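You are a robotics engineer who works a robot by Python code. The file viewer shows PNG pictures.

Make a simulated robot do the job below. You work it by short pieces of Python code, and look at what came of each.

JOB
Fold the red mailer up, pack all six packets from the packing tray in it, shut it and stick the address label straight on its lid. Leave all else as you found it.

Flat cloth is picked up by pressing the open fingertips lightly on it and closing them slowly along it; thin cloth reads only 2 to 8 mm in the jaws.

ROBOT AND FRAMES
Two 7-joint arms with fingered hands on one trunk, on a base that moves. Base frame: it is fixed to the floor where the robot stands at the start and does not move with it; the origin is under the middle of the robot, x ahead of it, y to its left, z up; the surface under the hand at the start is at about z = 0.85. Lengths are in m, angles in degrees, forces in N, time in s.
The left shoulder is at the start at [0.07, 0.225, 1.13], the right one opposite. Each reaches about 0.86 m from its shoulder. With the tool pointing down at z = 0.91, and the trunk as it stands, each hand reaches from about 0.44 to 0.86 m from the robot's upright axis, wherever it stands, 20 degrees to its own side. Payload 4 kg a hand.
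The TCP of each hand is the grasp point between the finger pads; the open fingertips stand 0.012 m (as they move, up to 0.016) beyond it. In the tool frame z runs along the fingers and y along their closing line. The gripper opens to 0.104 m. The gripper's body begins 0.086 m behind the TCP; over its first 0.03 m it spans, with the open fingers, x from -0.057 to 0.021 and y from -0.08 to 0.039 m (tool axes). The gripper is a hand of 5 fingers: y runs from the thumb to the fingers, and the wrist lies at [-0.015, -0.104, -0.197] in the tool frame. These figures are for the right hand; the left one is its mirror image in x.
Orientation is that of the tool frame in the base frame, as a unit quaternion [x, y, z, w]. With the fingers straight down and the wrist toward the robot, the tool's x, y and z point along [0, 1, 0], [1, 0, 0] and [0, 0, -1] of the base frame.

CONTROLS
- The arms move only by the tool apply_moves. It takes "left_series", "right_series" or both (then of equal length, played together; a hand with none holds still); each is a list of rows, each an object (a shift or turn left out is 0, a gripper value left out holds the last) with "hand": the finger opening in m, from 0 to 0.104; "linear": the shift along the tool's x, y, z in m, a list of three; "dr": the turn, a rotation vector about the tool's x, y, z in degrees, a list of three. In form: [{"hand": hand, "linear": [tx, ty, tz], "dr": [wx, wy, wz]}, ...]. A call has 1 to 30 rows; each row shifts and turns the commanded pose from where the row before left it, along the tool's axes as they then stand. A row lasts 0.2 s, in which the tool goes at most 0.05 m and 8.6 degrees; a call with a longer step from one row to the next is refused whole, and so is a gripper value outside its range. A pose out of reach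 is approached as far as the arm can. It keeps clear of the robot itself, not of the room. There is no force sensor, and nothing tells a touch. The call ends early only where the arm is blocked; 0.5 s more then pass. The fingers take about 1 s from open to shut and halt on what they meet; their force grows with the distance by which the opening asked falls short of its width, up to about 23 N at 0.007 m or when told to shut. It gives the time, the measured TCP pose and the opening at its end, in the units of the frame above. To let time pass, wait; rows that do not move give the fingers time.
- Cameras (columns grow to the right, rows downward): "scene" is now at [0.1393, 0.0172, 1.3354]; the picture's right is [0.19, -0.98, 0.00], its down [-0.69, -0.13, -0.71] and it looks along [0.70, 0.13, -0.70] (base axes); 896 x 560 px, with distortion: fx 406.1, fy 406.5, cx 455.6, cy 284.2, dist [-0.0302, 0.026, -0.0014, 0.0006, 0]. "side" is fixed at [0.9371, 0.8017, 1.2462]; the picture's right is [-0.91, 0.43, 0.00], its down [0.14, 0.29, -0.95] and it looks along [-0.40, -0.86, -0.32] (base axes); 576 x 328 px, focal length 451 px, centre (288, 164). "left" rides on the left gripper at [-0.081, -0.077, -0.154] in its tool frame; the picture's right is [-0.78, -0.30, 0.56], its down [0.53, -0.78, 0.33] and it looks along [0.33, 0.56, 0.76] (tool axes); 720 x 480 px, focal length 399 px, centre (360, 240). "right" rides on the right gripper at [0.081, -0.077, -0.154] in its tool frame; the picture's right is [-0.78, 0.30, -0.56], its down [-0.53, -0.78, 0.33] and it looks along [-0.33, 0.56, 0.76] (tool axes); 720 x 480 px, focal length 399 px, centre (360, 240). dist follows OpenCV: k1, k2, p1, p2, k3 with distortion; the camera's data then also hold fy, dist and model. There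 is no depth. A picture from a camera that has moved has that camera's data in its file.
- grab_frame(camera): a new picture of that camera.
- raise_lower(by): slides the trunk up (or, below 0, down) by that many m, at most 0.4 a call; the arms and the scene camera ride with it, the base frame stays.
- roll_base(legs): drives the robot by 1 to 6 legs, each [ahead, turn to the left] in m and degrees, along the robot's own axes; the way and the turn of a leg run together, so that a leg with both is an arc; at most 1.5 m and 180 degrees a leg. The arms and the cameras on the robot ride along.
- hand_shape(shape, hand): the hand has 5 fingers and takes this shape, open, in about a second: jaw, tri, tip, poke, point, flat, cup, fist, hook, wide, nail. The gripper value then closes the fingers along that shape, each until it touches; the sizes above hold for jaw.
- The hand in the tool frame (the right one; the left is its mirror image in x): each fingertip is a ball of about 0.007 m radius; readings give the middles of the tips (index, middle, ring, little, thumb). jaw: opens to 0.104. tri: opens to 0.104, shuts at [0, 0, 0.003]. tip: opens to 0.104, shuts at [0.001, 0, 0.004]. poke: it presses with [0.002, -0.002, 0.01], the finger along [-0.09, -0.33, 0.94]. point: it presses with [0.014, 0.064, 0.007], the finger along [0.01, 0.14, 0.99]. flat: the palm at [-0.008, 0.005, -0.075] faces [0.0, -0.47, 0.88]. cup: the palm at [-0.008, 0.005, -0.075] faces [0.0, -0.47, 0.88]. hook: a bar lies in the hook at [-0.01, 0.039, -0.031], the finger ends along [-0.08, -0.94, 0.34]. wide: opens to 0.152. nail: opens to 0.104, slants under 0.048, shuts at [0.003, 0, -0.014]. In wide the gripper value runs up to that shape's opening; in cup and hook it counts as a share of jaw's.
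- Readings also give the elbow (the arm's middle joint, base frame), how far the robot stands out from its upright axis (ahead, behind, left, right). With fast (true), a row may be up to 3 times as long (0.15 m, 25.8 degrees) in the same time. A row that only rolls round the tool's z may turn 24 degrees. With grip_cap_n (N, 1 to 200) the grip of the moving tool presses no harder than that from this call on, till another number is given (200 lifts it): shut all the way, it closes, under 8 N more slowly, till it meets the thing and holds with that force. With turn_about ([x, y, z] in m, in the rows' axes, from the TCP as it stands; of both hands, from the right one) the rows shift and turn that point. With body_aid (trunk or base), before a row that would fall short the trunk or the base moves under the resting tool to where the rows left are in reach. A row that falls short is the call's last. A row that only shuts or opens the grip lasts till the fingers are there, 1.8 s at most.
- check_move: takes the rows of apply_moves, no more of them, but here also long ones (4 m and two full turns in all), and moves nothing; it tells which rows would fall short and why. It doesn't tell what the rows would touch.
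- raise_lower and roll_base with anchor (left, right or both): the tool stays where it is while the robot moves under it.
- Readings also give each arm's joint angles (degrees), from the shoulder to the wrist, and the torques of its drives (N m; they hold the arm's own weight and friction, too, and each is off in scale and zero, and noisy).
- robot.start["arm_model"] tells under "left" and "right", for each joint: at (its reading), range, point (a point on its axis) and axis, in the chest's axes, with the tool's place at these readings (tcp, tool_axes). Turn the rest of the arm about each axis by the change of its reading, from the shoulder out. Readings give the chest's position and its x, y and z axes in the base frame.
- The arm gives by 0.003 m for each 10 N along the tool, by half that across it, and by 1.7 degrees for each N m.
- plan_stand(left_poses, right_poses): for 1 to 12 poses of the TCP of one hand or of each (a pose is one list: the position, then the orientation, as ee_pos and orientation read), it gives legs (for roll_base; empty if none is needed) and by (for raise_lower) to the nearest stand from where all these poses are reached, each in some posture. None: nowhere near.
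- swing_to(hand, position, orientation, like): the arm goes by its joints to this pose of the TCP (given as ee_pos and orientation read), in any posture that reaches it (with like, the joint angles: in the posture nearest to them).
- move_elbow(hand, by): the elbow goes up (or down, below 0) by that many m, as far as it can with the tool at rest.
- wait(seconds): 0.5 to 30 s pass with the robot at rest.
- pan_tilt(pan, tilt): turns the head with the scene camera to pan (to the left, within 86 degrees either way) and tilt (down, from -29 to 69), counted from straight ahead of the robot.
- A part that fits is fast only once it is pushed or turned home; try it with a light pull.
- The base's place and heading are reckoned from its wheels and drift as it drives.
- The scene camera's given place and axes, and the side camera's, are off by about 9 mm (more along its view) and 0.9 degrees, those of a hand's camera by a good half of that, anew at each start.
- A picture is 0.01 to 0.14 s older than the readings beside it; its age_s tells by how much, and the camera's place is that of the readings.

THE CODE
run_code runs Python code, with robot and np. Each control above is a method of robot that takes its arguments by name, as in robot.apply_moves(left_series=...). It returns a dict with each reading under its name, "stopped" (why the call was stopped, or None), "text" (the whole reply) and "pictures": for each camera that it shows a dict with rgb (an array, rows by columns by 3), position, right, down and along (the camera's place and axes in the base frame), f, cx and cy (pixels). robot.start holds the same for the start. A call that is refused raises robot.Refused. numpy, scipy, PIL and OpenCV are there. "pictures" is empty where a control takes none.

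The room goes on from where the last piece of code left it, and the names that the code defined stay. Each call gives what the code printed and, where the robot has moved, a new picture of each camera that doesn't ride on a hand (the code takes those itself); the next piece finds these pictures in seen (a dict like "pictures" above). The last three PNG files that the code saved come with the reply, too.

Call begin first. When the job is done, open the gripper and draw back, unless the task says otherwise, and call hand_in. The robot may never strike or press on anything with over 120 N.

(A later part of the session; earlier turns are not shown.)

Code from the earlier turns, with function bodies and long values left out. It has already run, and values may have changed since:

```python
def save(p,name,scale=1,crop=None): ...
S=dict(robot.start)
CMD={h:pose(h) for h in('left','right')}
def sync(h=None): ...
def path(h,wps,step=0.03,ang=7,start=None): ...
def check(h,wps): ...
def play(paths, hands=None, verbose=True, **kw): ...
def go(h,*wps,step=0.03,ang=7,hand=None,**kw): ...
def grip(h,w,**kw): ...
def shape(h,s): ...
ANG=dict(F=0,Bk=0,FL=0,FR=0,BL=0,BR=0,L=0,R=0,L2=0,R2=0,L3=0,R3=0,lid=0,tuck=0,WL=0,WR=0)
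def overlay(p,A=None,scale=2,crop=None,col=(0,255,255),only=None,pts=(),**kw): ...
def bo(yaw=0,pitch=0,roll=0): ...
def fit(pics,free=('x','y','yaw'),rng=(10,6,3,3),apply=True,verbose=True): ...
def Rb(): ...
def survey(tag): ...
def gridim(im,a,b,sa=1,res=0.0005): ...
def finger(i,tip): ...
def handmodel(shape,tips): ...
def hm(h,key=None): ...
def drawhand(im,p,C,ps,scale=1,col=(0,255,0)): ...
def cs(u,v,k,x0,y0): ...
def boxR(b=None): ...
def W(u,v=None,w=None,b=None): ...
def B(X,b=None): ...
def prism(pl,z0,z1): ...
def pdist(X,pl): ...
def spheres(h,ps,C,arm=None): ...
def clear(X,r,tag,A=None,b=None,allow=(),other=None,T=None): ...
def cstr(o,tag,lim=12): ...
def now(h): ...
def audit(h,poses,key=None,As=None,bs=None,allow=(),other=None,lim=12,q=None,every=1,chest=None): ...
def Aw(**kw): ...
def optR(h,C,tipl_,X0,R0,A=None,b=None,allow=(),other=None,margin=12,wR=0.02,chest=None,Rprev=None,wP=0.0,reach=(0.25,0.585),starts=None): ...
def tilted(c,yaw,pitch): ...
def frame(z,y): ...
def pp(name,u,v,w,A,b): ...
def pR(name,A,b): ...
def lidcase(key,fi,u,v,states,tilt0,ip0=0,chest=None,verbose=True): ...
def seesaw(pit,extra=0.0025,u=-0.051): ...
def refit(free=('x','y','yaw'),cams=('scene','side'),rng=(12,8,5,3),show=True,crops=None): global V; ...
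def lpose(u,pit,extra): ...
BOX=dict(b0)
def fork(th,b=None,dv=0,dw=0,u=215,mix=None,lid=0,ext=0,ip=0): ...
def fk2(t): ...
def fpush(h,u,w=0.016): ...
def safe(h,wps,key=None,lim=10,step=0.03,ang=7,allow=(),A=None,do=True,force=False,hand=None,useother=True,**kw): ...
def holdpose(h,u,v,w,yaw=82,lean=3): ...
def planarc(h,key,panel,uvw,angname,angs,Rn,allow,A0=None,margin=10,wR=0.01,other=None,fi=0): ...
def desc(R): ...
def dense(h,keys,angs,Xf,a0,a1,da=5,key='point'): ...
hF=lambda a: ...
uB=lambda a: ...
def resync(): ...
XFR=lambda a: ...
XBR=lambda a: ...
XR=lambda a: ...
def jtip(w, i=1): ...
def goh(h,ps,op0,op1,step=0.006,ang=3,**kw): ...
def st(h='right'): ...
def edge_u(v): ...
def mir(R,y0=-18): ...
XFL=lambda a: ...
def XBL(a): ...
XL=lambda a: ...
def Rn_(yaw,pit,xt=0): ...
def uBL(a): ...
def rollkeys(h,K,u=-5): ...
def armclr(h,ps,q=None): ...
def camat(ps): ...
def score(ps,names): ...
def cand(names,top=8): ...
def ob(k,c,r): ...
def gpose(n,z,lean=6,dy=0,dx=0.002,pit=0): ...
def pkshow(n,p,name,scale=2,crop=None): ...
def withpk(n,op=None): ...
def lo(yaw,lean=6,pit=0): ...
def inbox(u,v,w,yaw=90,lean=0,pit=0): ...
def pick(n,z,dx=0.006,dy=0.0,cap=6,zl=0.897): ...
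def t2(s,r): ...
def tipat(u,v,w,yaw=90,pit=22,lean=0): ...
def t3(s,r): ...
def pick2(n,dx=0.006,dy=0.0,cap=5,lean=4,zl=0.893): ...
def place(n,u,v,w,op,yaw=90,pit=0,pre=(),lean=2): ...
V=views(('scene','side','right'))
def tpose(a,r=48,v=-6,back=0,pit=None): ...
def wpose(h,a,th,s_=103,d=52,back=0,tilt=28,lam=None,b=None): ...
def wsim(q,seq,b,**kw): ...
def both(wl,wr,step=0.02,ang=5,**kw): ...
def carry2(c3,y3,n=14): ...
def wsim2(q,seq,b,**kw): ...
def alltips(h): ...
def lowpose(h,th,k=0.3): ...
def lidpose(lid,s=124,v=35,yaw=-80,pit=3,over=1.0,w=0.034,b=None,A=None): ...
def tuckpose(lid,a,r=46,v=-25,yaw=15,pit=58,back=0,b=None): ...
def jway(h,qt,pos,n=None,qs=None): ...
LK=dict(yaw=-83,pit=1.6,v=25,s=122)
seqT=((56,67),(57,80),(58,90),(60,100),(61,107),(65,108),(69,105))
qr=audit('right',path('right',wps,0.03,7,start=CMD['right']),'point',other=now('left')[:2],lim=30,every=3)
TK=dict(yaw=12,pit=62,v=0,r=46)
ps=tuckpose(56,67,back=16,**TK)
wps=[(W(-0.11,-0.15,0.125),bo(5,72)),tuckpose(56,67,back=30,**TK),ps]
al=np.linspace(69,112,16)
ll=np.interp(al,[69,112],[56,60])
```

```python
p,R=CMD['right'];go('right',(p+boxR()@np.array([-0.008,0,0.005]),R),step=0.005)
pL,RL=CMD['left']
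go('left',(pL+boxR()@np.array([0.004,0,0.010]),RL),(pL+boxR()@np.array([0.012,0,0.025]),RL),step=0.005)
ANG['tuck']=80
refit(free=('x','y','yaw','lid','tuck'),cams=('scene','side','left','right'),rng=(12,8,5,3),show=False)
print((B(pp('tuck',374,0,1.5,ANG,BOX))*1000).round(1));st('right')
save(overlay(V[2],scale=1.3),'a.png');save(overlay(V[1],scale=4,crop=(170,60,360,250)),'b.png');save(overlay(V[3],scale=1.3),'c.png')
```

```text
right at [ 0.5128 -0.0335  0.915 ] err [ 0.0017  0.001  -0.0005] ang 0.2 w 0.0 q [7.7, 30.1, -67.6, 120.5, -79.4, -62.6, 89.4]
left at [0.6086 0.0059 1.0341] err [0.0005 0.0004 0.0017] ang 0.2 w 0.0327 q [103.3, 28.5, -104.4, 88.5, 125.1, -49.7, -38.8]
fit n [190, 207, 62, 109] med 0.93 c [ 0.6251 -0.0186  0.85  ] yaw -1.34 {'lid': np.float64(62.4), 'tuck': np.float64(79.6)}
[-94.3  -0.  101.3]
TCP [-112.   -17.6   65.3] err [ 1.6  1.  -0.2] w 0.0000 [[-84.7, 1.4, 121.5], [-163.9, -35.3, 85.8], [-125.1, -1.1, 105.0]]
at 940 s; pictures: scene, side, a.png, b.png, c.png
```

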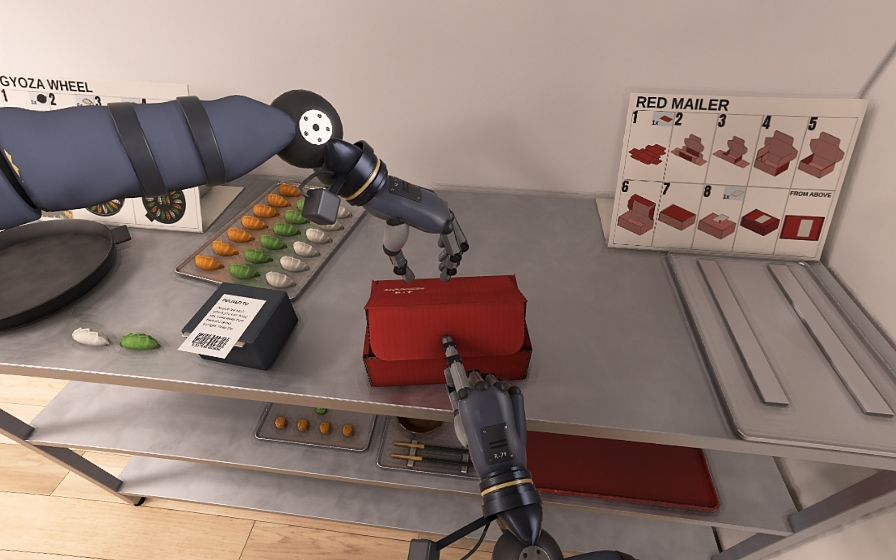

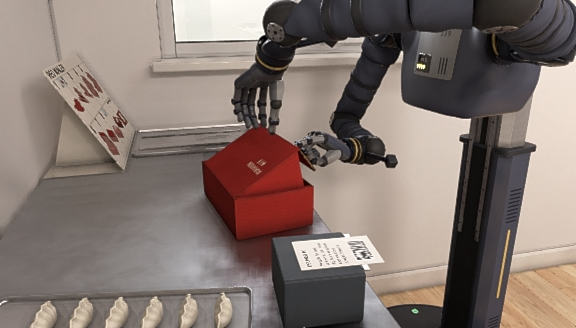

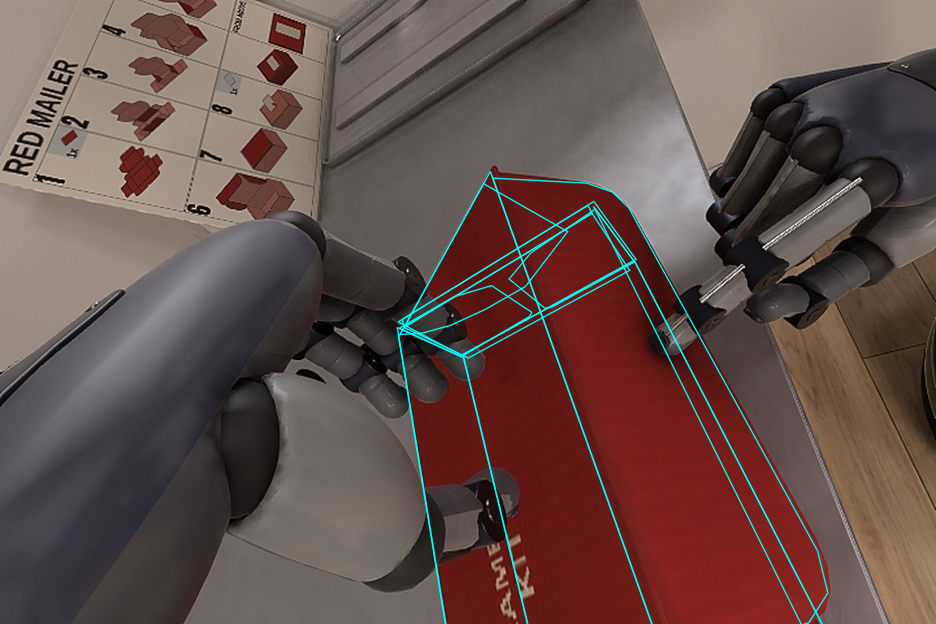

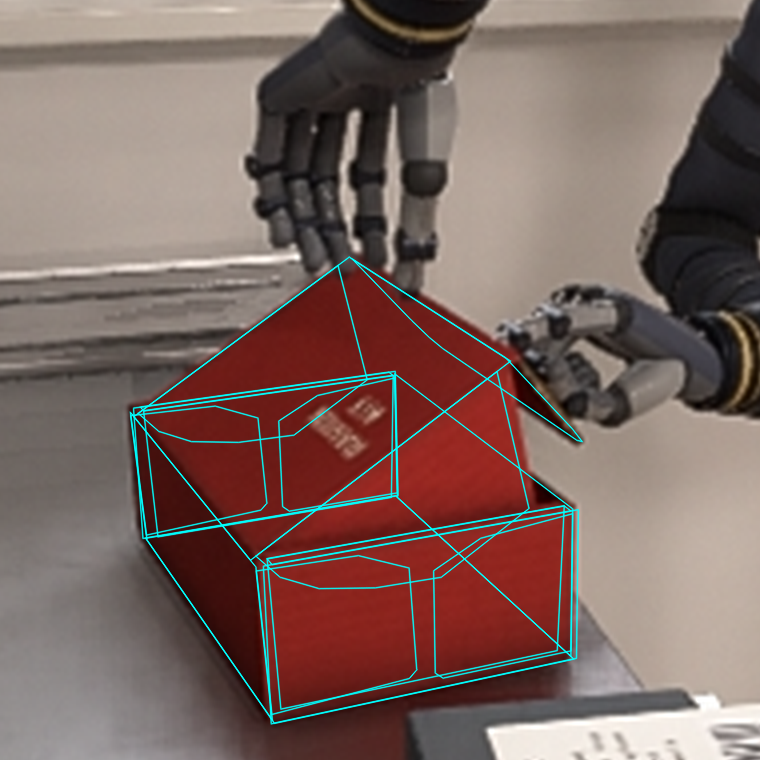

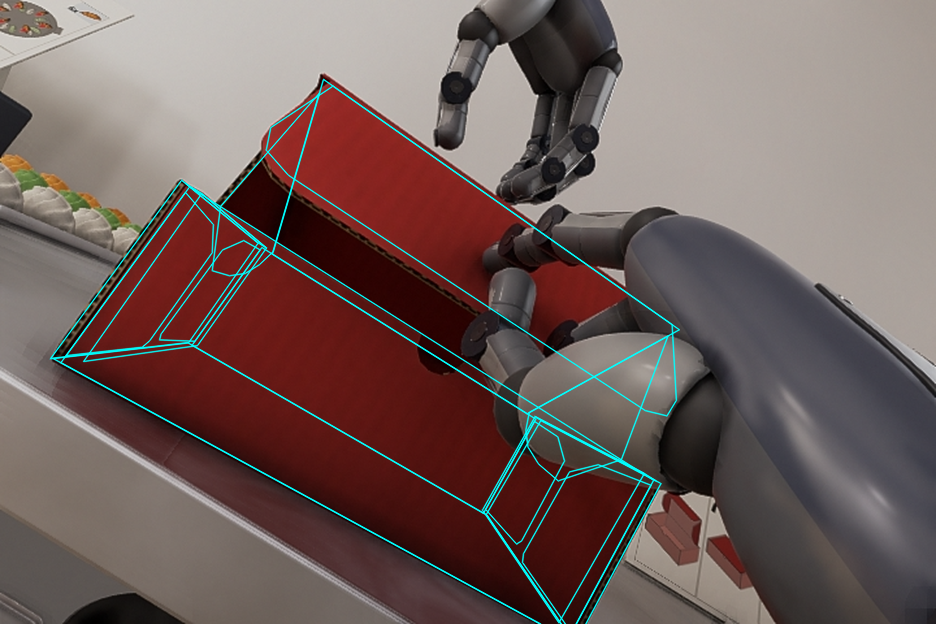

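```python
grip('left',0.08);sync('left')
T=np.array(S['left_fingertips']);print(T)
def backpose(u,w,v=0,yaw=-86.4,pit=1):
    R=bo(yaw,pit);t=(T[0]+T[4])/2
    return (W(u/1000,v/1000,w/1000)-R@t,R)
wps=[backpose(75,160),backpose(102,120),backpose(102,66),backpose(94,66)]
if safe('left',wps,('jaw',0.08),lim=1,step=0.015):
    st('left')
    X,r,tag=now('left')[:3];print(cstr(clear(X,r,tag,ANG,BOX,(),None),tag,20))
refit(free=('x','y','yaw','lid','tuck'),cams=('scene','side','left','right'),rng=(8,5,3),show=False)
save(overlay(V[2],scale=1.3),'a.png');save(overlay(V[1],scale=4,crop=(170,60,360,250)),'b.png')
```

```text
left w 0.0794
[[-0.006   0.0464  0.0034]
 [ 0.012   0.0476  0.0037]
 [ 0.0268  0.0479  0.0001]
 [ 0.043   0.0469 -0.0138]
 [-0.0002 -0.0477  0.0032]]
left clear: Bk/thb:3@0.95 lid/thb:3@0.95 
left at [ 0.7217 -0.0198  0.9191] err [-0.0004  0.0014 -0.0002] ang 0.4 w 0.0797 q [85.1, 6.5, -99.0, 41.2, 128.2, -60.0, -65.3]
TCP [96.7  1.  69.1] err [-0.5  1.4 -0.2] w 0.0797 [[93.6, -45.7, 66.2], [111.7, -45.8, 66.0], [93.4, 48.6, 65.3]]
Bk/thb:2 lid/thb:2
fit n [185, 183, 44, 93] med 1.02 c [ 0.6238 -0.0191  0.85  ] yaw -2.45 {'lid': np.float64(61.6), 'tuck': np.float64(81.8)}
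at 945 s; pictures: scene, side, a.png, b.png
```

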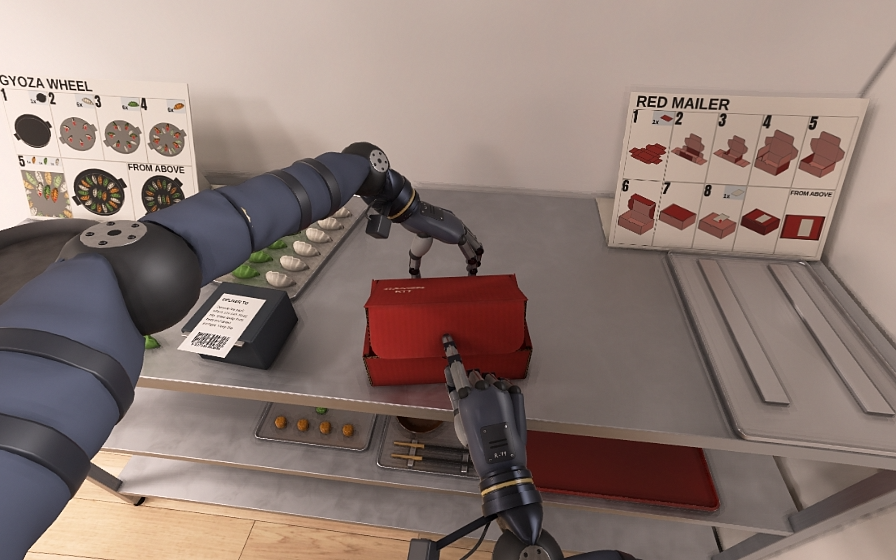

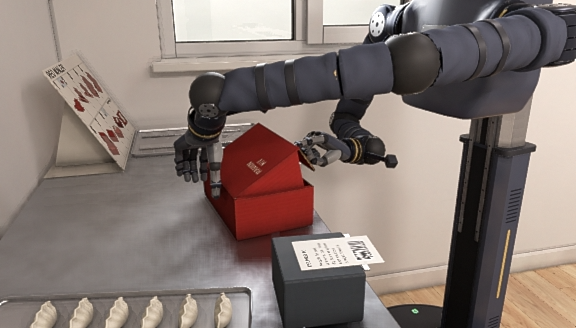

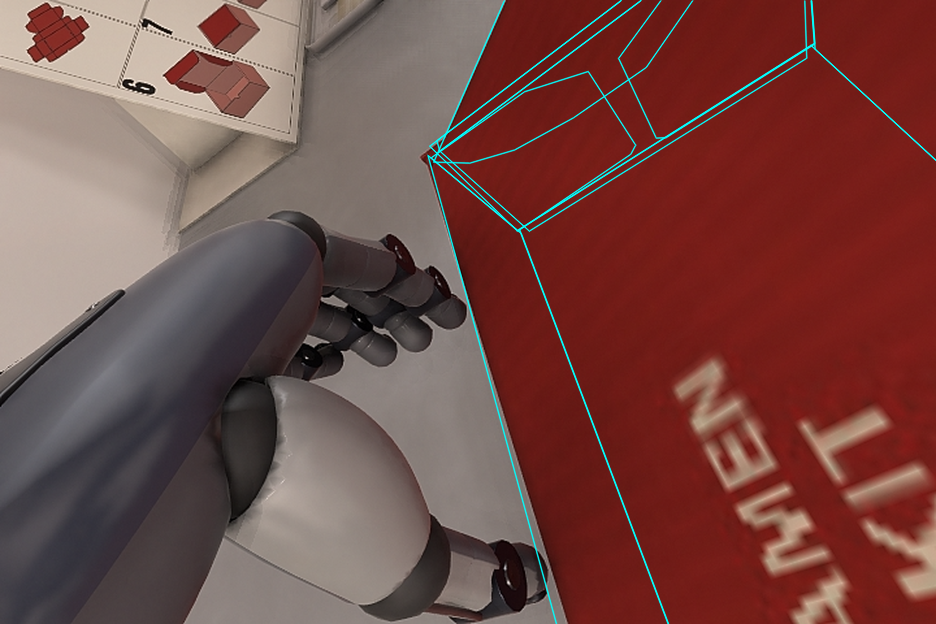

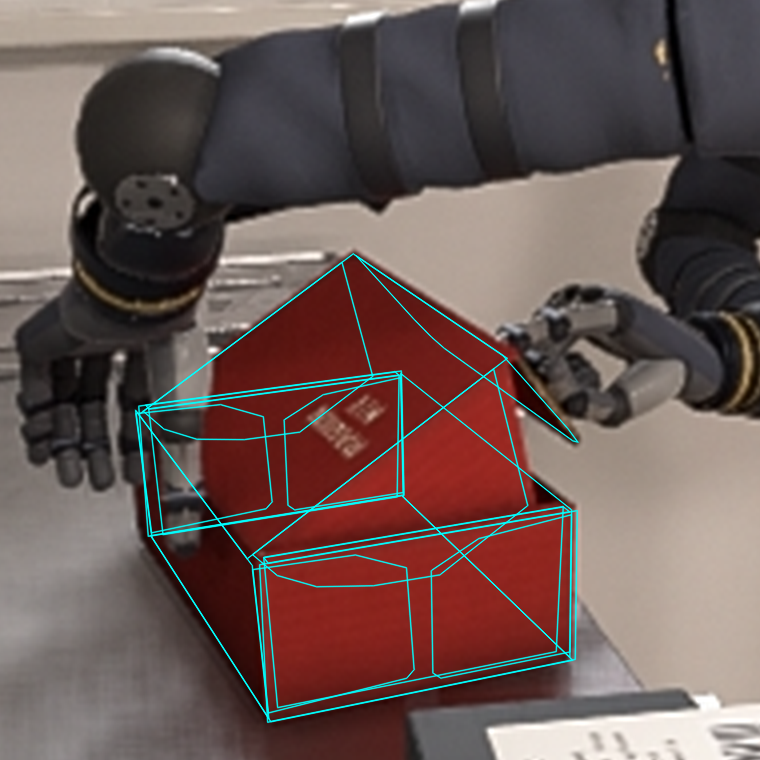

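```python
BOX['c']=np.array([0.6258,-0.0186,0.85]);BOX['yaw']=-1.3;ANG['Bk']=89;ANG['lid']=61
fit(V,('x','y','yaw','Bk','lid','tuck','F'),rng=(8,5,3,2))
save(overlay(V[0],scale=4,crop=(330,230,580,420)),'a.png');save(overlay(V[2],scale=1.3),'b.png');save(overlay(V[3],scale=1.3),'c.png');st('left');st('right')
```

```text
fit n [191, 177, 52, 104] med 0.29 c [ 0.6267 -0.0188  0.85  ] yaw -1.07 {'Bk': np.float64(91.0), 'lid': np.float64(58.1), 'tuck': np.float64(83.5), 'F': np.float64(89.3)}
TCP [95.   0.7 69.1] err [-0.5  1.4 -0.2] w 0.0797 [[91.8, -46.0, 66.2], [109.8, -46.1, 66.0], [92.0, 48.3, 65.3]]
TCP [-113.7  -16.7   65.4] err [ 1.6  1.2 -0.1] w 0.0000 [[-86.3, 2.2, 121.6], [-165.7, -34.1, 86.0], [-126.8, -0.0, 105.1]]
at 945 s; pictures: a.png, b.png, c.png
```

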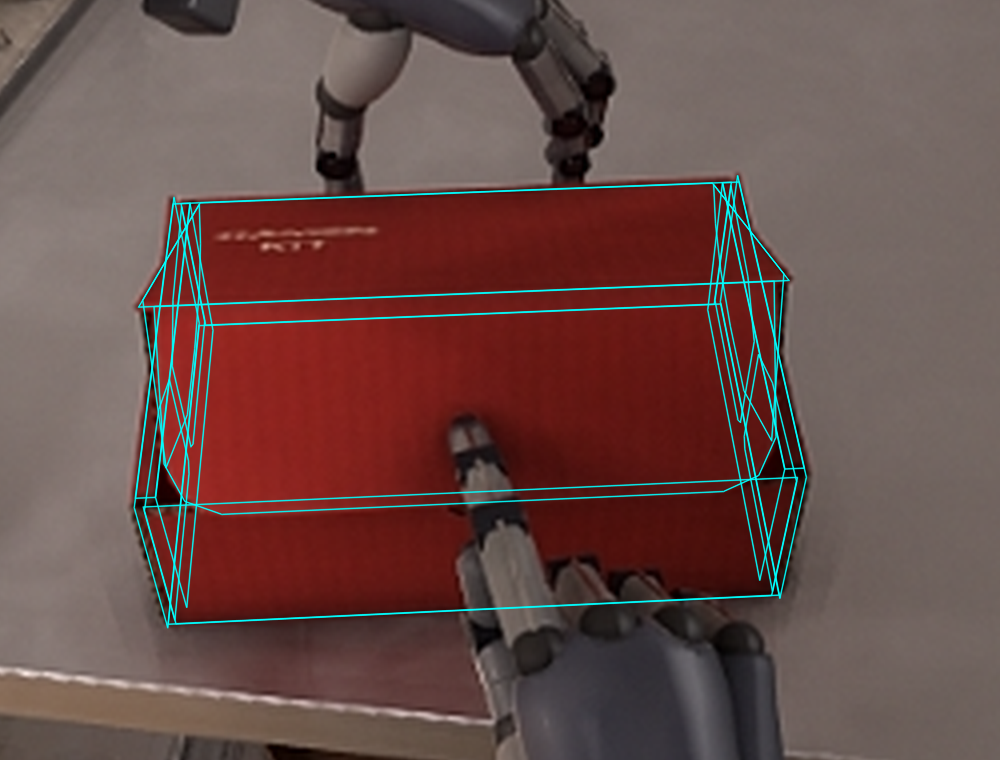

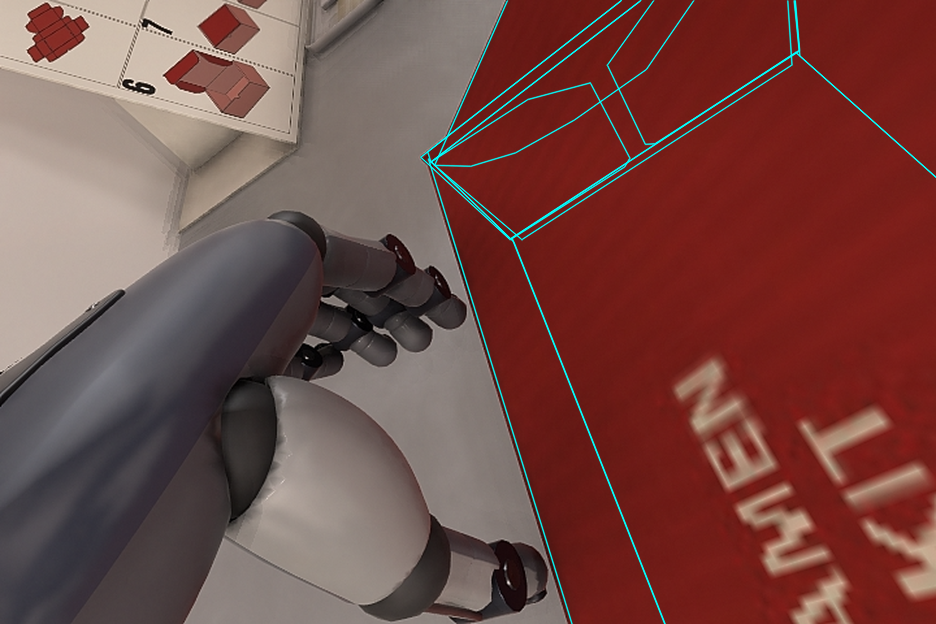

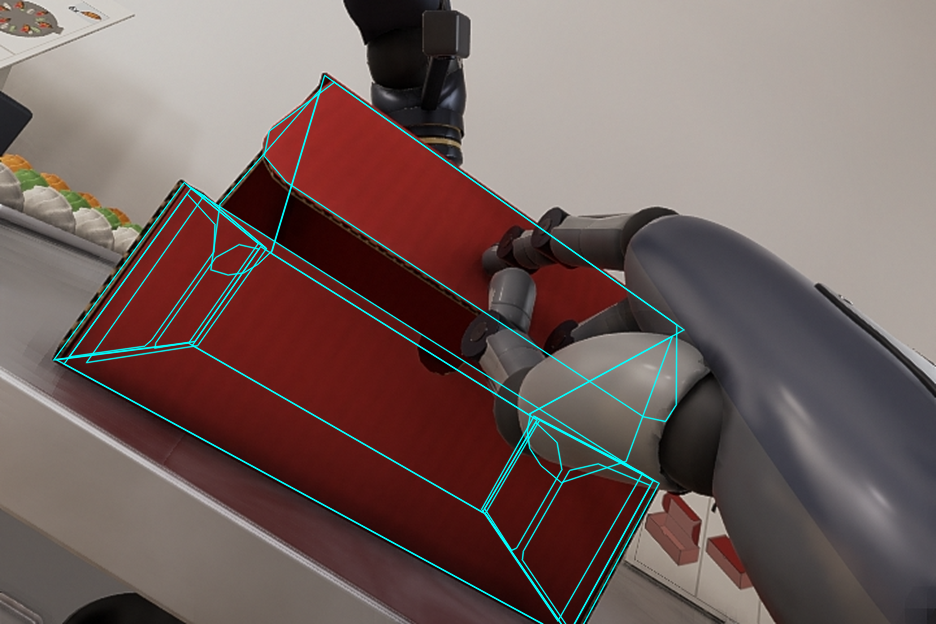

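```python
go('left',backpose(85.5,66),step=0.003)
TK['r']=47
al=np.linspace(86,113,12)
play({'right':[tuckpose(58.5,a,**TK) for a in al]});st('left');st('right')
ANG['lid']=58.5;ANG['tuck']=108
refit(free=('x','y','yaw','Bk','lid','tuck'),cams=('scene','side','left','right'),rng=(12,8,5,3),show=False)
print((B(pp('tuck',374,0,1.5,ANG,BOX))*1000).round(1))
save(overlay(V[0],scale=4,crop=(330,230,580,420)),'a.png');save(V[1],'b.png',4,(170,60,360,250));save(overlay(V[3],scale=1.3),'c.png')
```

```text
left at [ 0.7158 -0.0197  0.92  ] err [0.0005 0.0011 0.0007] ang 0.3 w 0.0797 q [85.3, 7.9, -99.2, 44.5, 127.6, -58.7, -63.7]
right at [ 0.5321 -0.0368  0.9048] err [-0.0008  0.0007  0.0017] ang 0.7 w 0.0 q [10.1, 32.0, -66.6, 117.2, -78.9, -58.4, 94.8]
TCP [89.   0.6 70.4] err [0.4 1.  1.1] w 0.0792 [[86.0, -46.1, 67.6], [104.0, -46.2, 67.4], [85.8, 48.2, 66.5]]
TCP [-94.2 -19.8  54.8] err [-0.8  0.7  1.7] w 0.0000 [[-68.2, 0.4, 111.2], [-145.4, -39.9, 75.0], [-108.4, -4.0, 94.4]]
fit n [187, 172, 50, 99] med 0.41 c [ 0.6284 -0.0193  0.85  ] yaw -0.85 {'Bk': np.float64(90.9), 'lid': np.float64(58.8), 'tuck': np.float64(112.9)}
[-62.5   0.   83.8]
at 949 s; pictures: scene, side, a.png, b.png, c.png
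```

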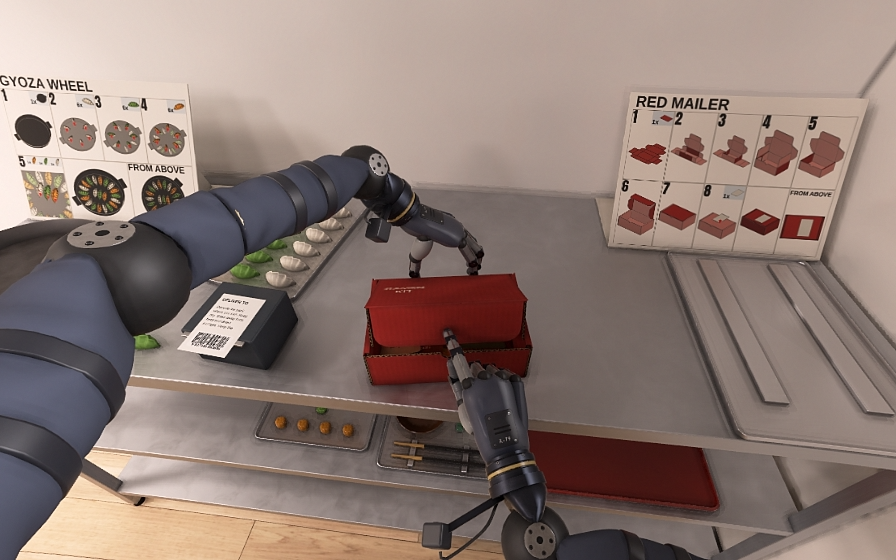

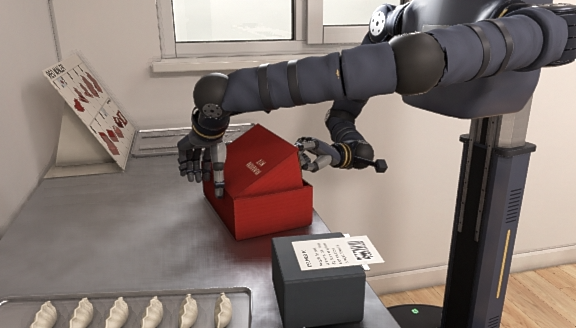

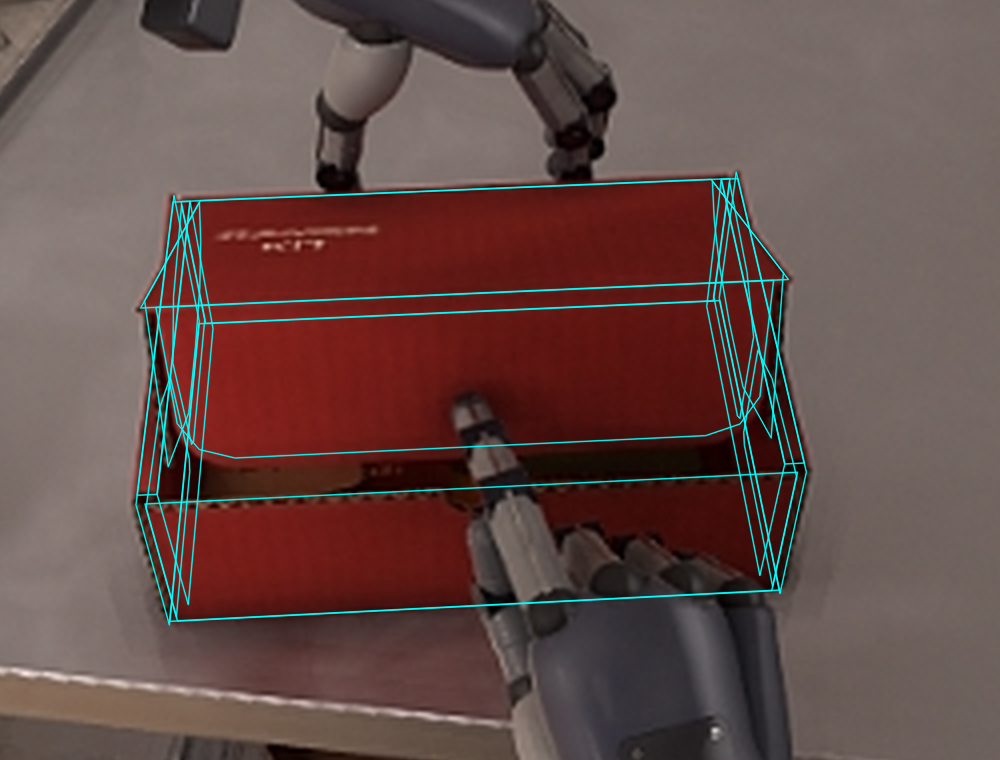

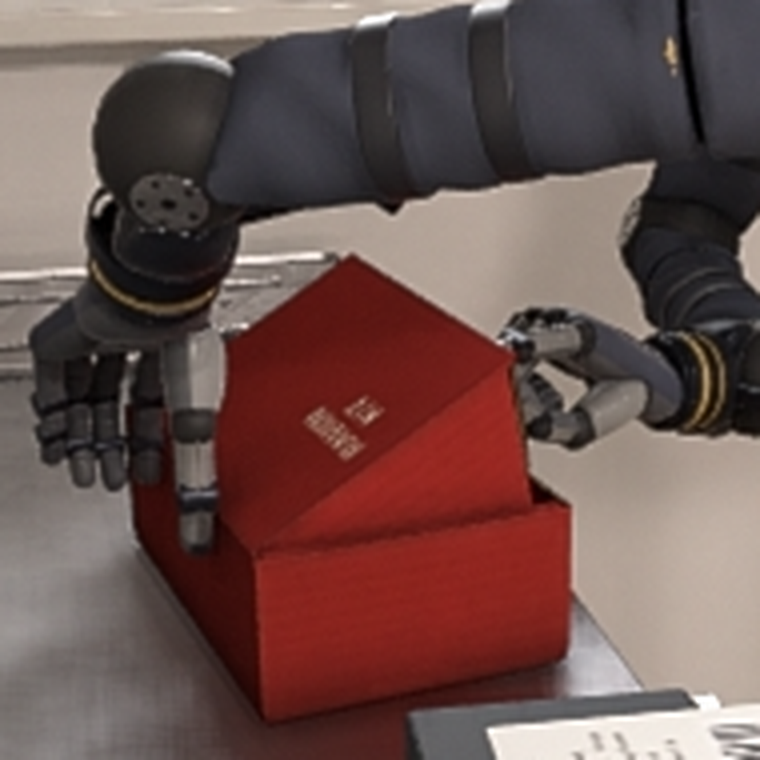

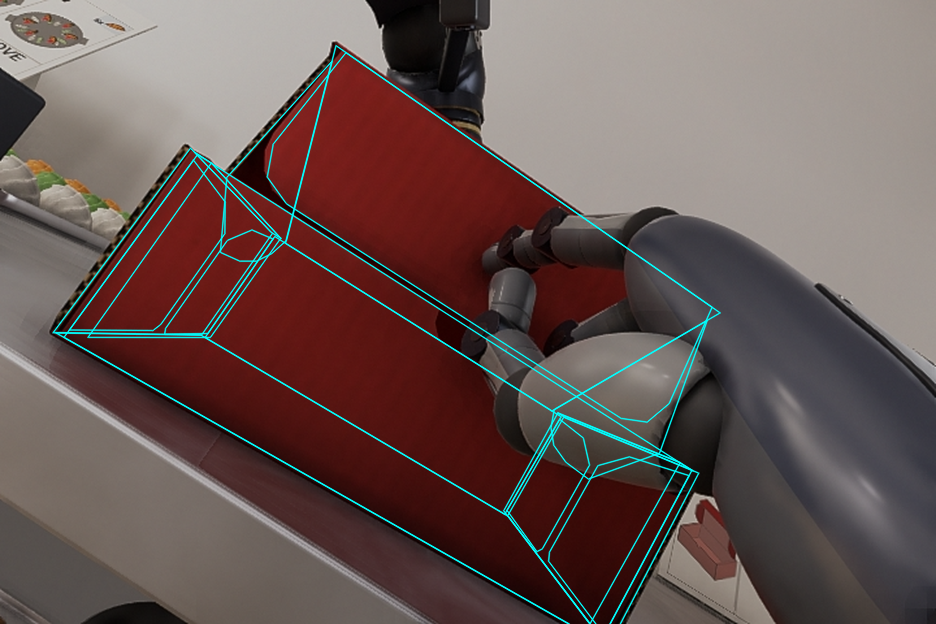

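```python
ll=np.linspace(59.5,66.5,10);al=np.linspace(113.5,110.5,10)
play({'right':[tuckpose(l,a,**TK) for l,a in zip(ll,al)]});st('left');st('right')
ANG['lid']=65;ANG['tuck']=109
refit(free=('x','y','yaw','Bk','lid'),cams=('scene','side','left','right'),rng=(12,8,5,3),show=False)
print((B(pp('tuck',374,0,1.5,ANG,BOX))*1000).round(1))
save(V[0],'a.png',4,(330,230,580,420));save(V[1],'b.png',4,(170,60,360,250));save(overlay(V[3],scale=1.3),'c.png')
```

```text
right at [ 0.5313 -0.0389  0.883 ] err [ 0.0013 -0.0006 -0.0007] ang 0.2 w 0.0957 q [9.3, 31.6, -67.2, 114.1, -81.6, -58.5, 98.3]
TCP [87.4  0.7 70.4] err [0.5 0.9 1.1] w 0.0815 [[84.9, -47.9, 65.9], [102.1, -46.2, 67.4], [84.5, 48.2, 66.5]]
TCP [-96.8 -21.1  33. ] err [ 1.3 -0.6 -0.7] w 0.0957 [[-70.3, -1.0, 89.2], [-147.9, -40.9, 53.5], [-110.6, -5.1, 72.7]]
fit n [192, 169, 50, 107] med 0.38 c [ 0.6286 -0.0193  0.85  ] yaw -0.85 {'Bk': np.float64(91.1), 'lid': np.float64(58.8)}
[-67.5  -0.   84. ]
at 951 s; pictures: scene, side, a.png, b.png, c.png
```

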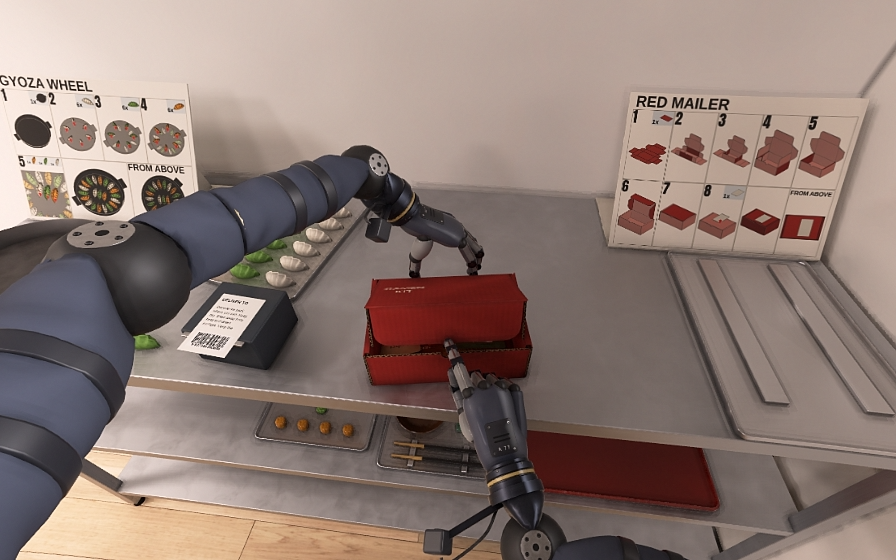

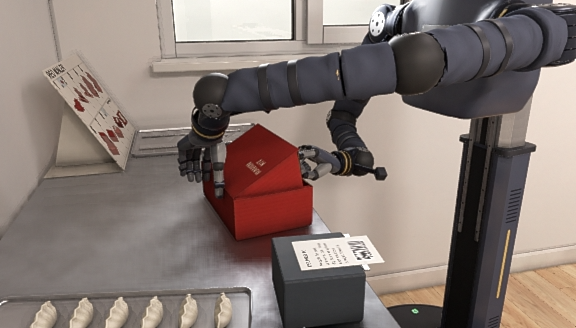

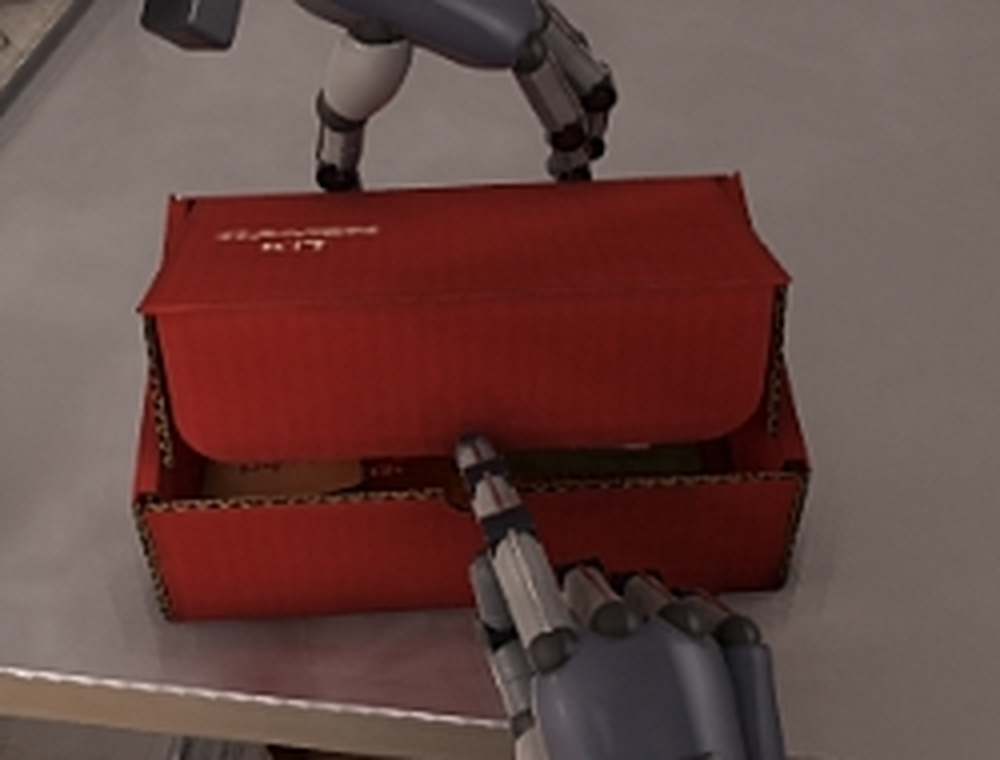

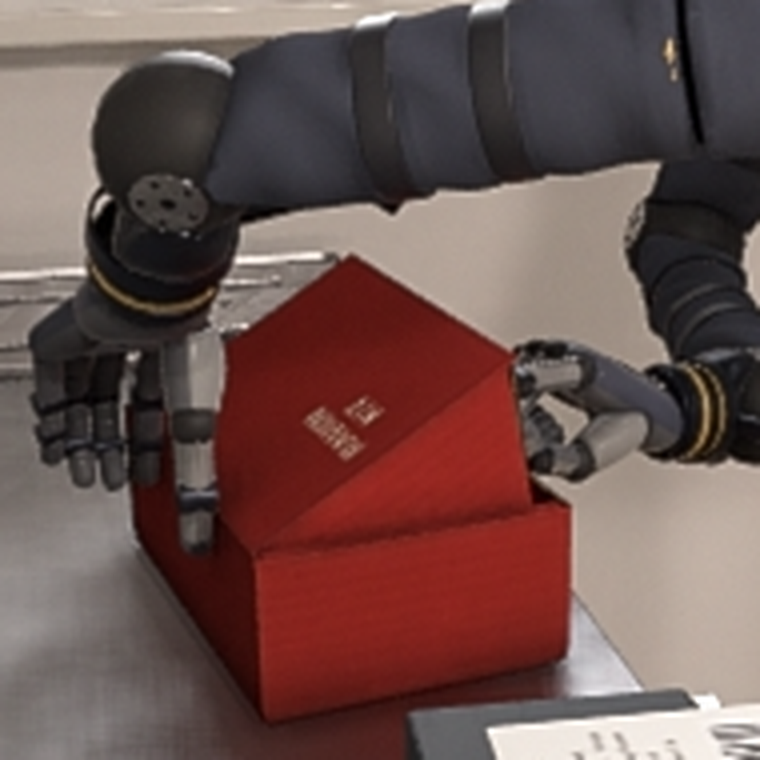

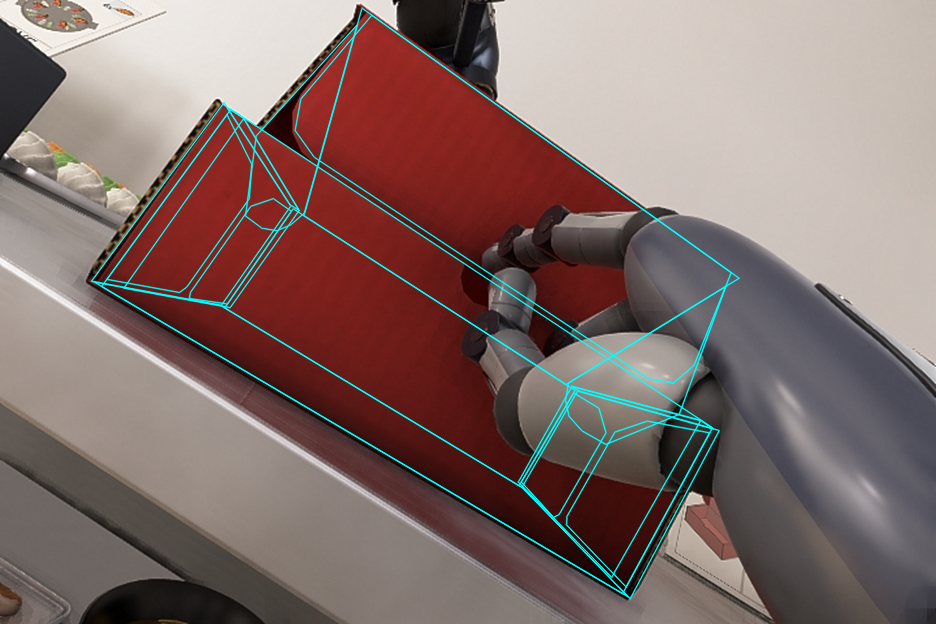

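```python
ANG['lid']=58.8
TK2=dict(TK);P=[]
for a,r_ in((112,62),(108,58),(102,56),(96,55),(90,55),(84,55),(78,55),(72,55)):
    TK2['r']=r_;P.append(tuckpose(58.8,a,**TK2))
play({'right':P})
p,R=CMD['right'];go('right',(p+boxR()@np.array([-0.045,0,0.01]),R),step=0.015)
shape('right','jaw');grip('right',0.045);sync('right')
ANG['tuck']=78
refit(free=('x','y','yaw','Bk','lid','tuck'),cams=('scene','side','left','right'),rng=(12,8,5,3),show=False)
print((B(pp('tuck',374,0,1.5,ANG,BOX))*1000).round(1));print(S['right_fingertips'],alltips('right'))
save(overlay(V[1],scale=4,crop=(170,60,360,250)),'b.png');save(overlay(V[3],scale=1.3),'c.png')
```

```text
right at [ 0.5031 -0.0369  0.9188] err [0.0012 0.001  0.002 ] ang 0.2 w 0.0003 q [7.3, 33.2, -68.1, 122.8, -79.4, -60.9, 90.8]
right at [ 0.458  -0.0378  0.9267] err [ 0.001  -0.0006 -0.0001] ang 0.2 w 0.0003 q [2.0, 34.3, -70.8, 127.9, -84.6, -63.6, 88.3]
right w 0.0462
fit n [217, 179, 48, 129] med 0.43 c [ 0.6284 -0.0192  0.85  ] yaw -0.93 {'Bk': np.float64(90.9), 'lid': np.float64(53.2), 'tuck': np.float64(82.3)}
[-94.4   0.  114.9]
[[0.0059, 0.029, 0.0038], [-0.0115, 0.0295, 0.003], [-0.027, 0.0302, -0.0004], [-0.0426, 0.0318, -0.0122], [-0.0001, -0.0307, 0.0029]] [[-154.1, -12.2, 100.3], [-150.9, -29.3, 101.1], [-150.3, -45.1, 103.2], [-156.5, -62.4, 110.1], [-181.1, -23.9, 48.0]]
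at 958 s; pictures: scene, side, b.png, c.png
```

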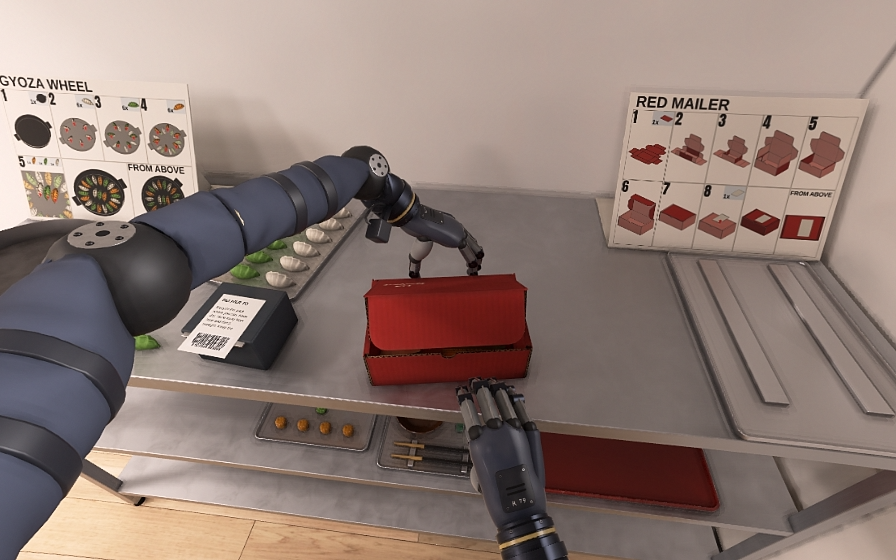

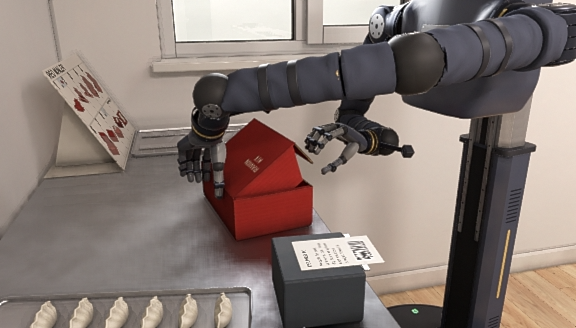

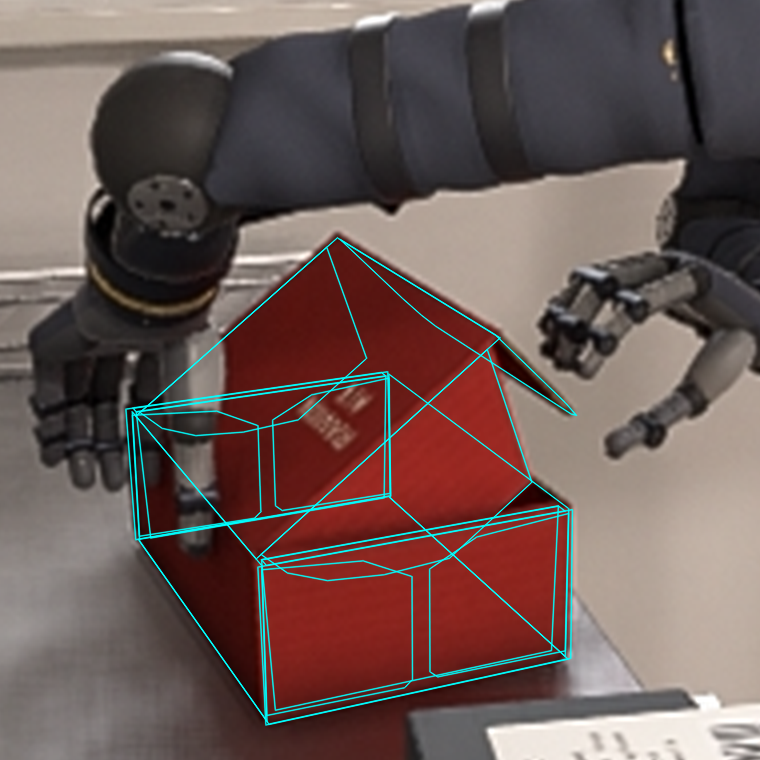

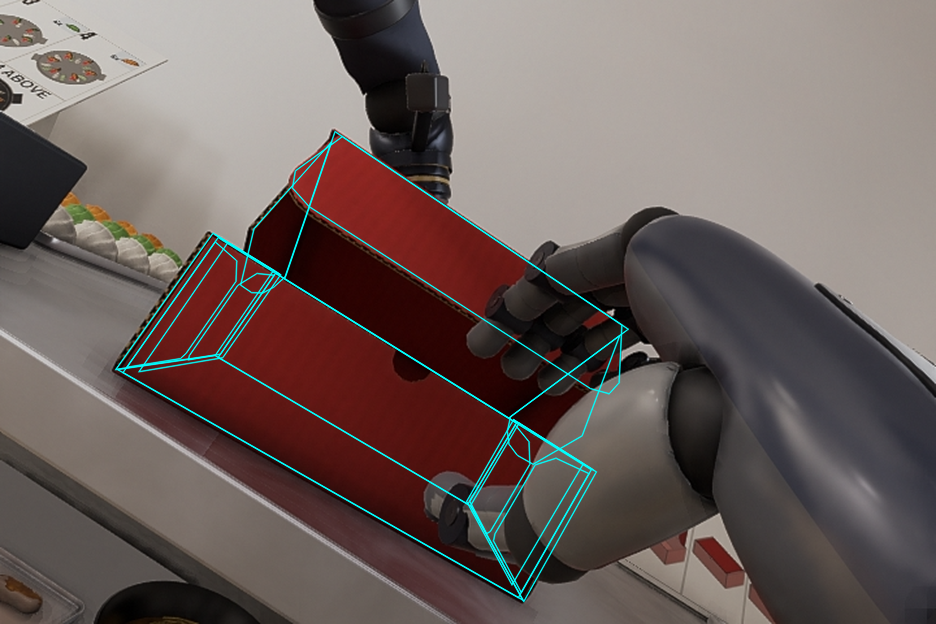

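```python
TR=np.array(S['right_fingertips'])
def cornerpose(lid,a,e=12,v=6,back=0,off=6.0):
    A=Aw(lid=lid,tuck=a);I=pp('lid',303-e,v,-off,A,BOX)
    ti=(TR[0]+TR[1])/2;tt=TR[4];D=np.hypot(*(ti-tt)[1:])
    rs=np.linspace(20,70,501);ds=[np.linalg.norm(pp('tuck',303+r_,v,-off,A,BOX)-I) for r_ in (20,45,70)]
    r_=rs[np.argmin(np.abs(np.polyval(np.polyfit((20,45,70),ds,2),rs)-D))]
    Tt=pp('tuck',303+r_,v,-off,A,BOX);dv=boxR().T@(I-Tt)
    pit=np.degrees(np.arctan2(dv[2],dv[0]))+np.degrees(np.arctan2((ti-tt)[2],(ti-tt)[1]))
    R=bo(0,pit);cornerpose.info=(round(r_,1),round(pit,1))
    return (Tt-R@tt-R[:,2]*back/1000,R)
seqC=[(53.2,82),(54.5,90),(56,98),(57.5,106),(58.5,109),(61,109),(64,108),(66.5,107)]
for l,a in seqC:
    ps=cornerpose(l,a,v=0);print(l,a,cornerpose.info,'tip',(B(pp('tuck',374,0,1.5,Aw(lid=l,tuck=a),BOX))*1000).round(1),[(B(ps[0]+ps[1]@TR[i])*1000).round(0).tolist() for i in(0,3,4)])
ps=cornerpose(53.2,82,v=0,back=30)
wps=[(W(-0.125,-0.01,0.15),bo(3,50)),ps]
qr=audit('right',path('right',wps,0.03,7,start=CMD['right']),('jaw',0.046),other=now('left')[:2],lim=25,every=2)
audit('right',[cornerpose(l,a,v=0) for l,a in seqC],('jaw',0.046),As=[Aw(lid=l,tuck=a) for l,a in seqC],other=now('left')[:2],lim=20,q=qr)
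print(check('right',wps+[cornerpose(l,a,v=0) for l,a in seqC])[:300])
```

```text
53.2 82 (np.float64(48.0), np.float64(28.8)) tip [-94.6  -0.  115.2] [[-31.0, 6.0, 165.0], [-37.0, -42.0, 180.0], [-84.0, 0.0, 137.0]]
54.5 90 (np.float64(49.2), np.float64(36.9)) tip [-87.7  -0.  105.2] [[-33.0, 6.0, 162.0], [-41.0, -42.0, 177.0], [-81.0, 0.0, 127.0]]
56 98 (np.float64(50.7), np.float64(45.5)) tip [-79.7  -0.   96.1] [[-35.0, 6.0, 160.0], [-45.0, -42.0, 173.0], [-78.0, 0.0, 118.0]]
57.5 106 (np.float64(52.3), np.float64(54.3)) tip [-70.7   0.   88.7] [[-37.0, 6.0, 157.0], [-49.0, -42.0, 168.0], [-73.0, -0.0, 109.0]]
58.5 109 (np.float64(53.0), np.float64(58.1)) tip [-67.2   0.   85.3] [[-39.0, 6.0, 155.0], [-51.0, -42.0, 165.0], [-71.0, -0.0, 104.0]]
61 109 (np.float64(53.0), np.float64(60.6)) tip [-67.4  -0.   79.1] [[-42.0, 6.0, 150.0], [-54.0, -42.0, 160.0], [-72.0, 0.0, 98.0]]
64 108 (np.float64(52.8), np.float64(62.7)) tip [-68.4   0.   71.7] [[-45.0, 6.0, 143.0], [-58.0, -42.0, 153.0], [-74.0, 0.0, 91.0]]
66.5 107 (np.float64(52.6), np.float64(64.3)) tip [-69.2  -0.   65.6] [[-48.0, 6.0, 138.0], [-61.0, -42.0, 147.0], [-75.0, 0.0, 85.0]]
0 [ 0.473 -0.034  0.951]  [  3  30 -67 132 -74 -65  76] 
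2 [ 0.503 -0.027  1.   ]  [  9  16 -61 137 -57 -76  53] 
4 [ 0.529 -0.023  1.015]  [ 16   7 -54 136 -41 -87  40] tuck/idx:22 lid/idx:24
6 [ 0.555 -0.018  1.031]  [ 24  -2 -45 131 -31 -99  31] lid/idx:16 tuck/idx:16
0 [ 0.57  -0.018  1.004]  [ 22   0 -45 128 -30 -93  34] lid/mid:-3 tuck/thb:-1
1 [ 0.57  -0.018  0.998]  [ 18   5 -49 128 -37 -84  41] lid/mid:-3 tuck/thb:-1
2 [ 0.57  -0.018  0.992]  [ 14   9 -52 127 -47 -75  49] lid/mid:-3 tuck/thb:-1
3 [ 0.571 -0.018  0.985]  [ 12  12 -55 123 -59 -67  59] lid/mid:-3 tuck/thb:-1
4 [ 0.571 -0.018  0.982]  [ 11  13 -56 121 -65 -65  65] lid/mid:-3 tuck/thb:-1 F/thb:20
5 [ 0.569 -0.018  0.976]  [ 10  14 -57 120 -70 -63  69] lid/mid:-3 tuck/thb:-1 F/thb:13
6 [ 0.566 -0.018  0.969]  [  9  15 -58 118 -74 -63  73] lid/mid:-3 tuck/thb:-1 F/thb:6
7 [ 0.564 -0.018  0.964]  [  9  16 -58 116 -78 -62  77] lid/mid:-3 tuck/thb:-1 F/thb:-0
every row is in reach
right fingertips at the last pose, as now bent (base frame): [[0.581, -0.011, 0.989], [0.58, -0.028, 0.989], [0.577, -0.044, 0.991], [0.567, -0.06, 0.998], [0.553, -0.017, 0.935]]
at 958 s; pictures: scene, side
```

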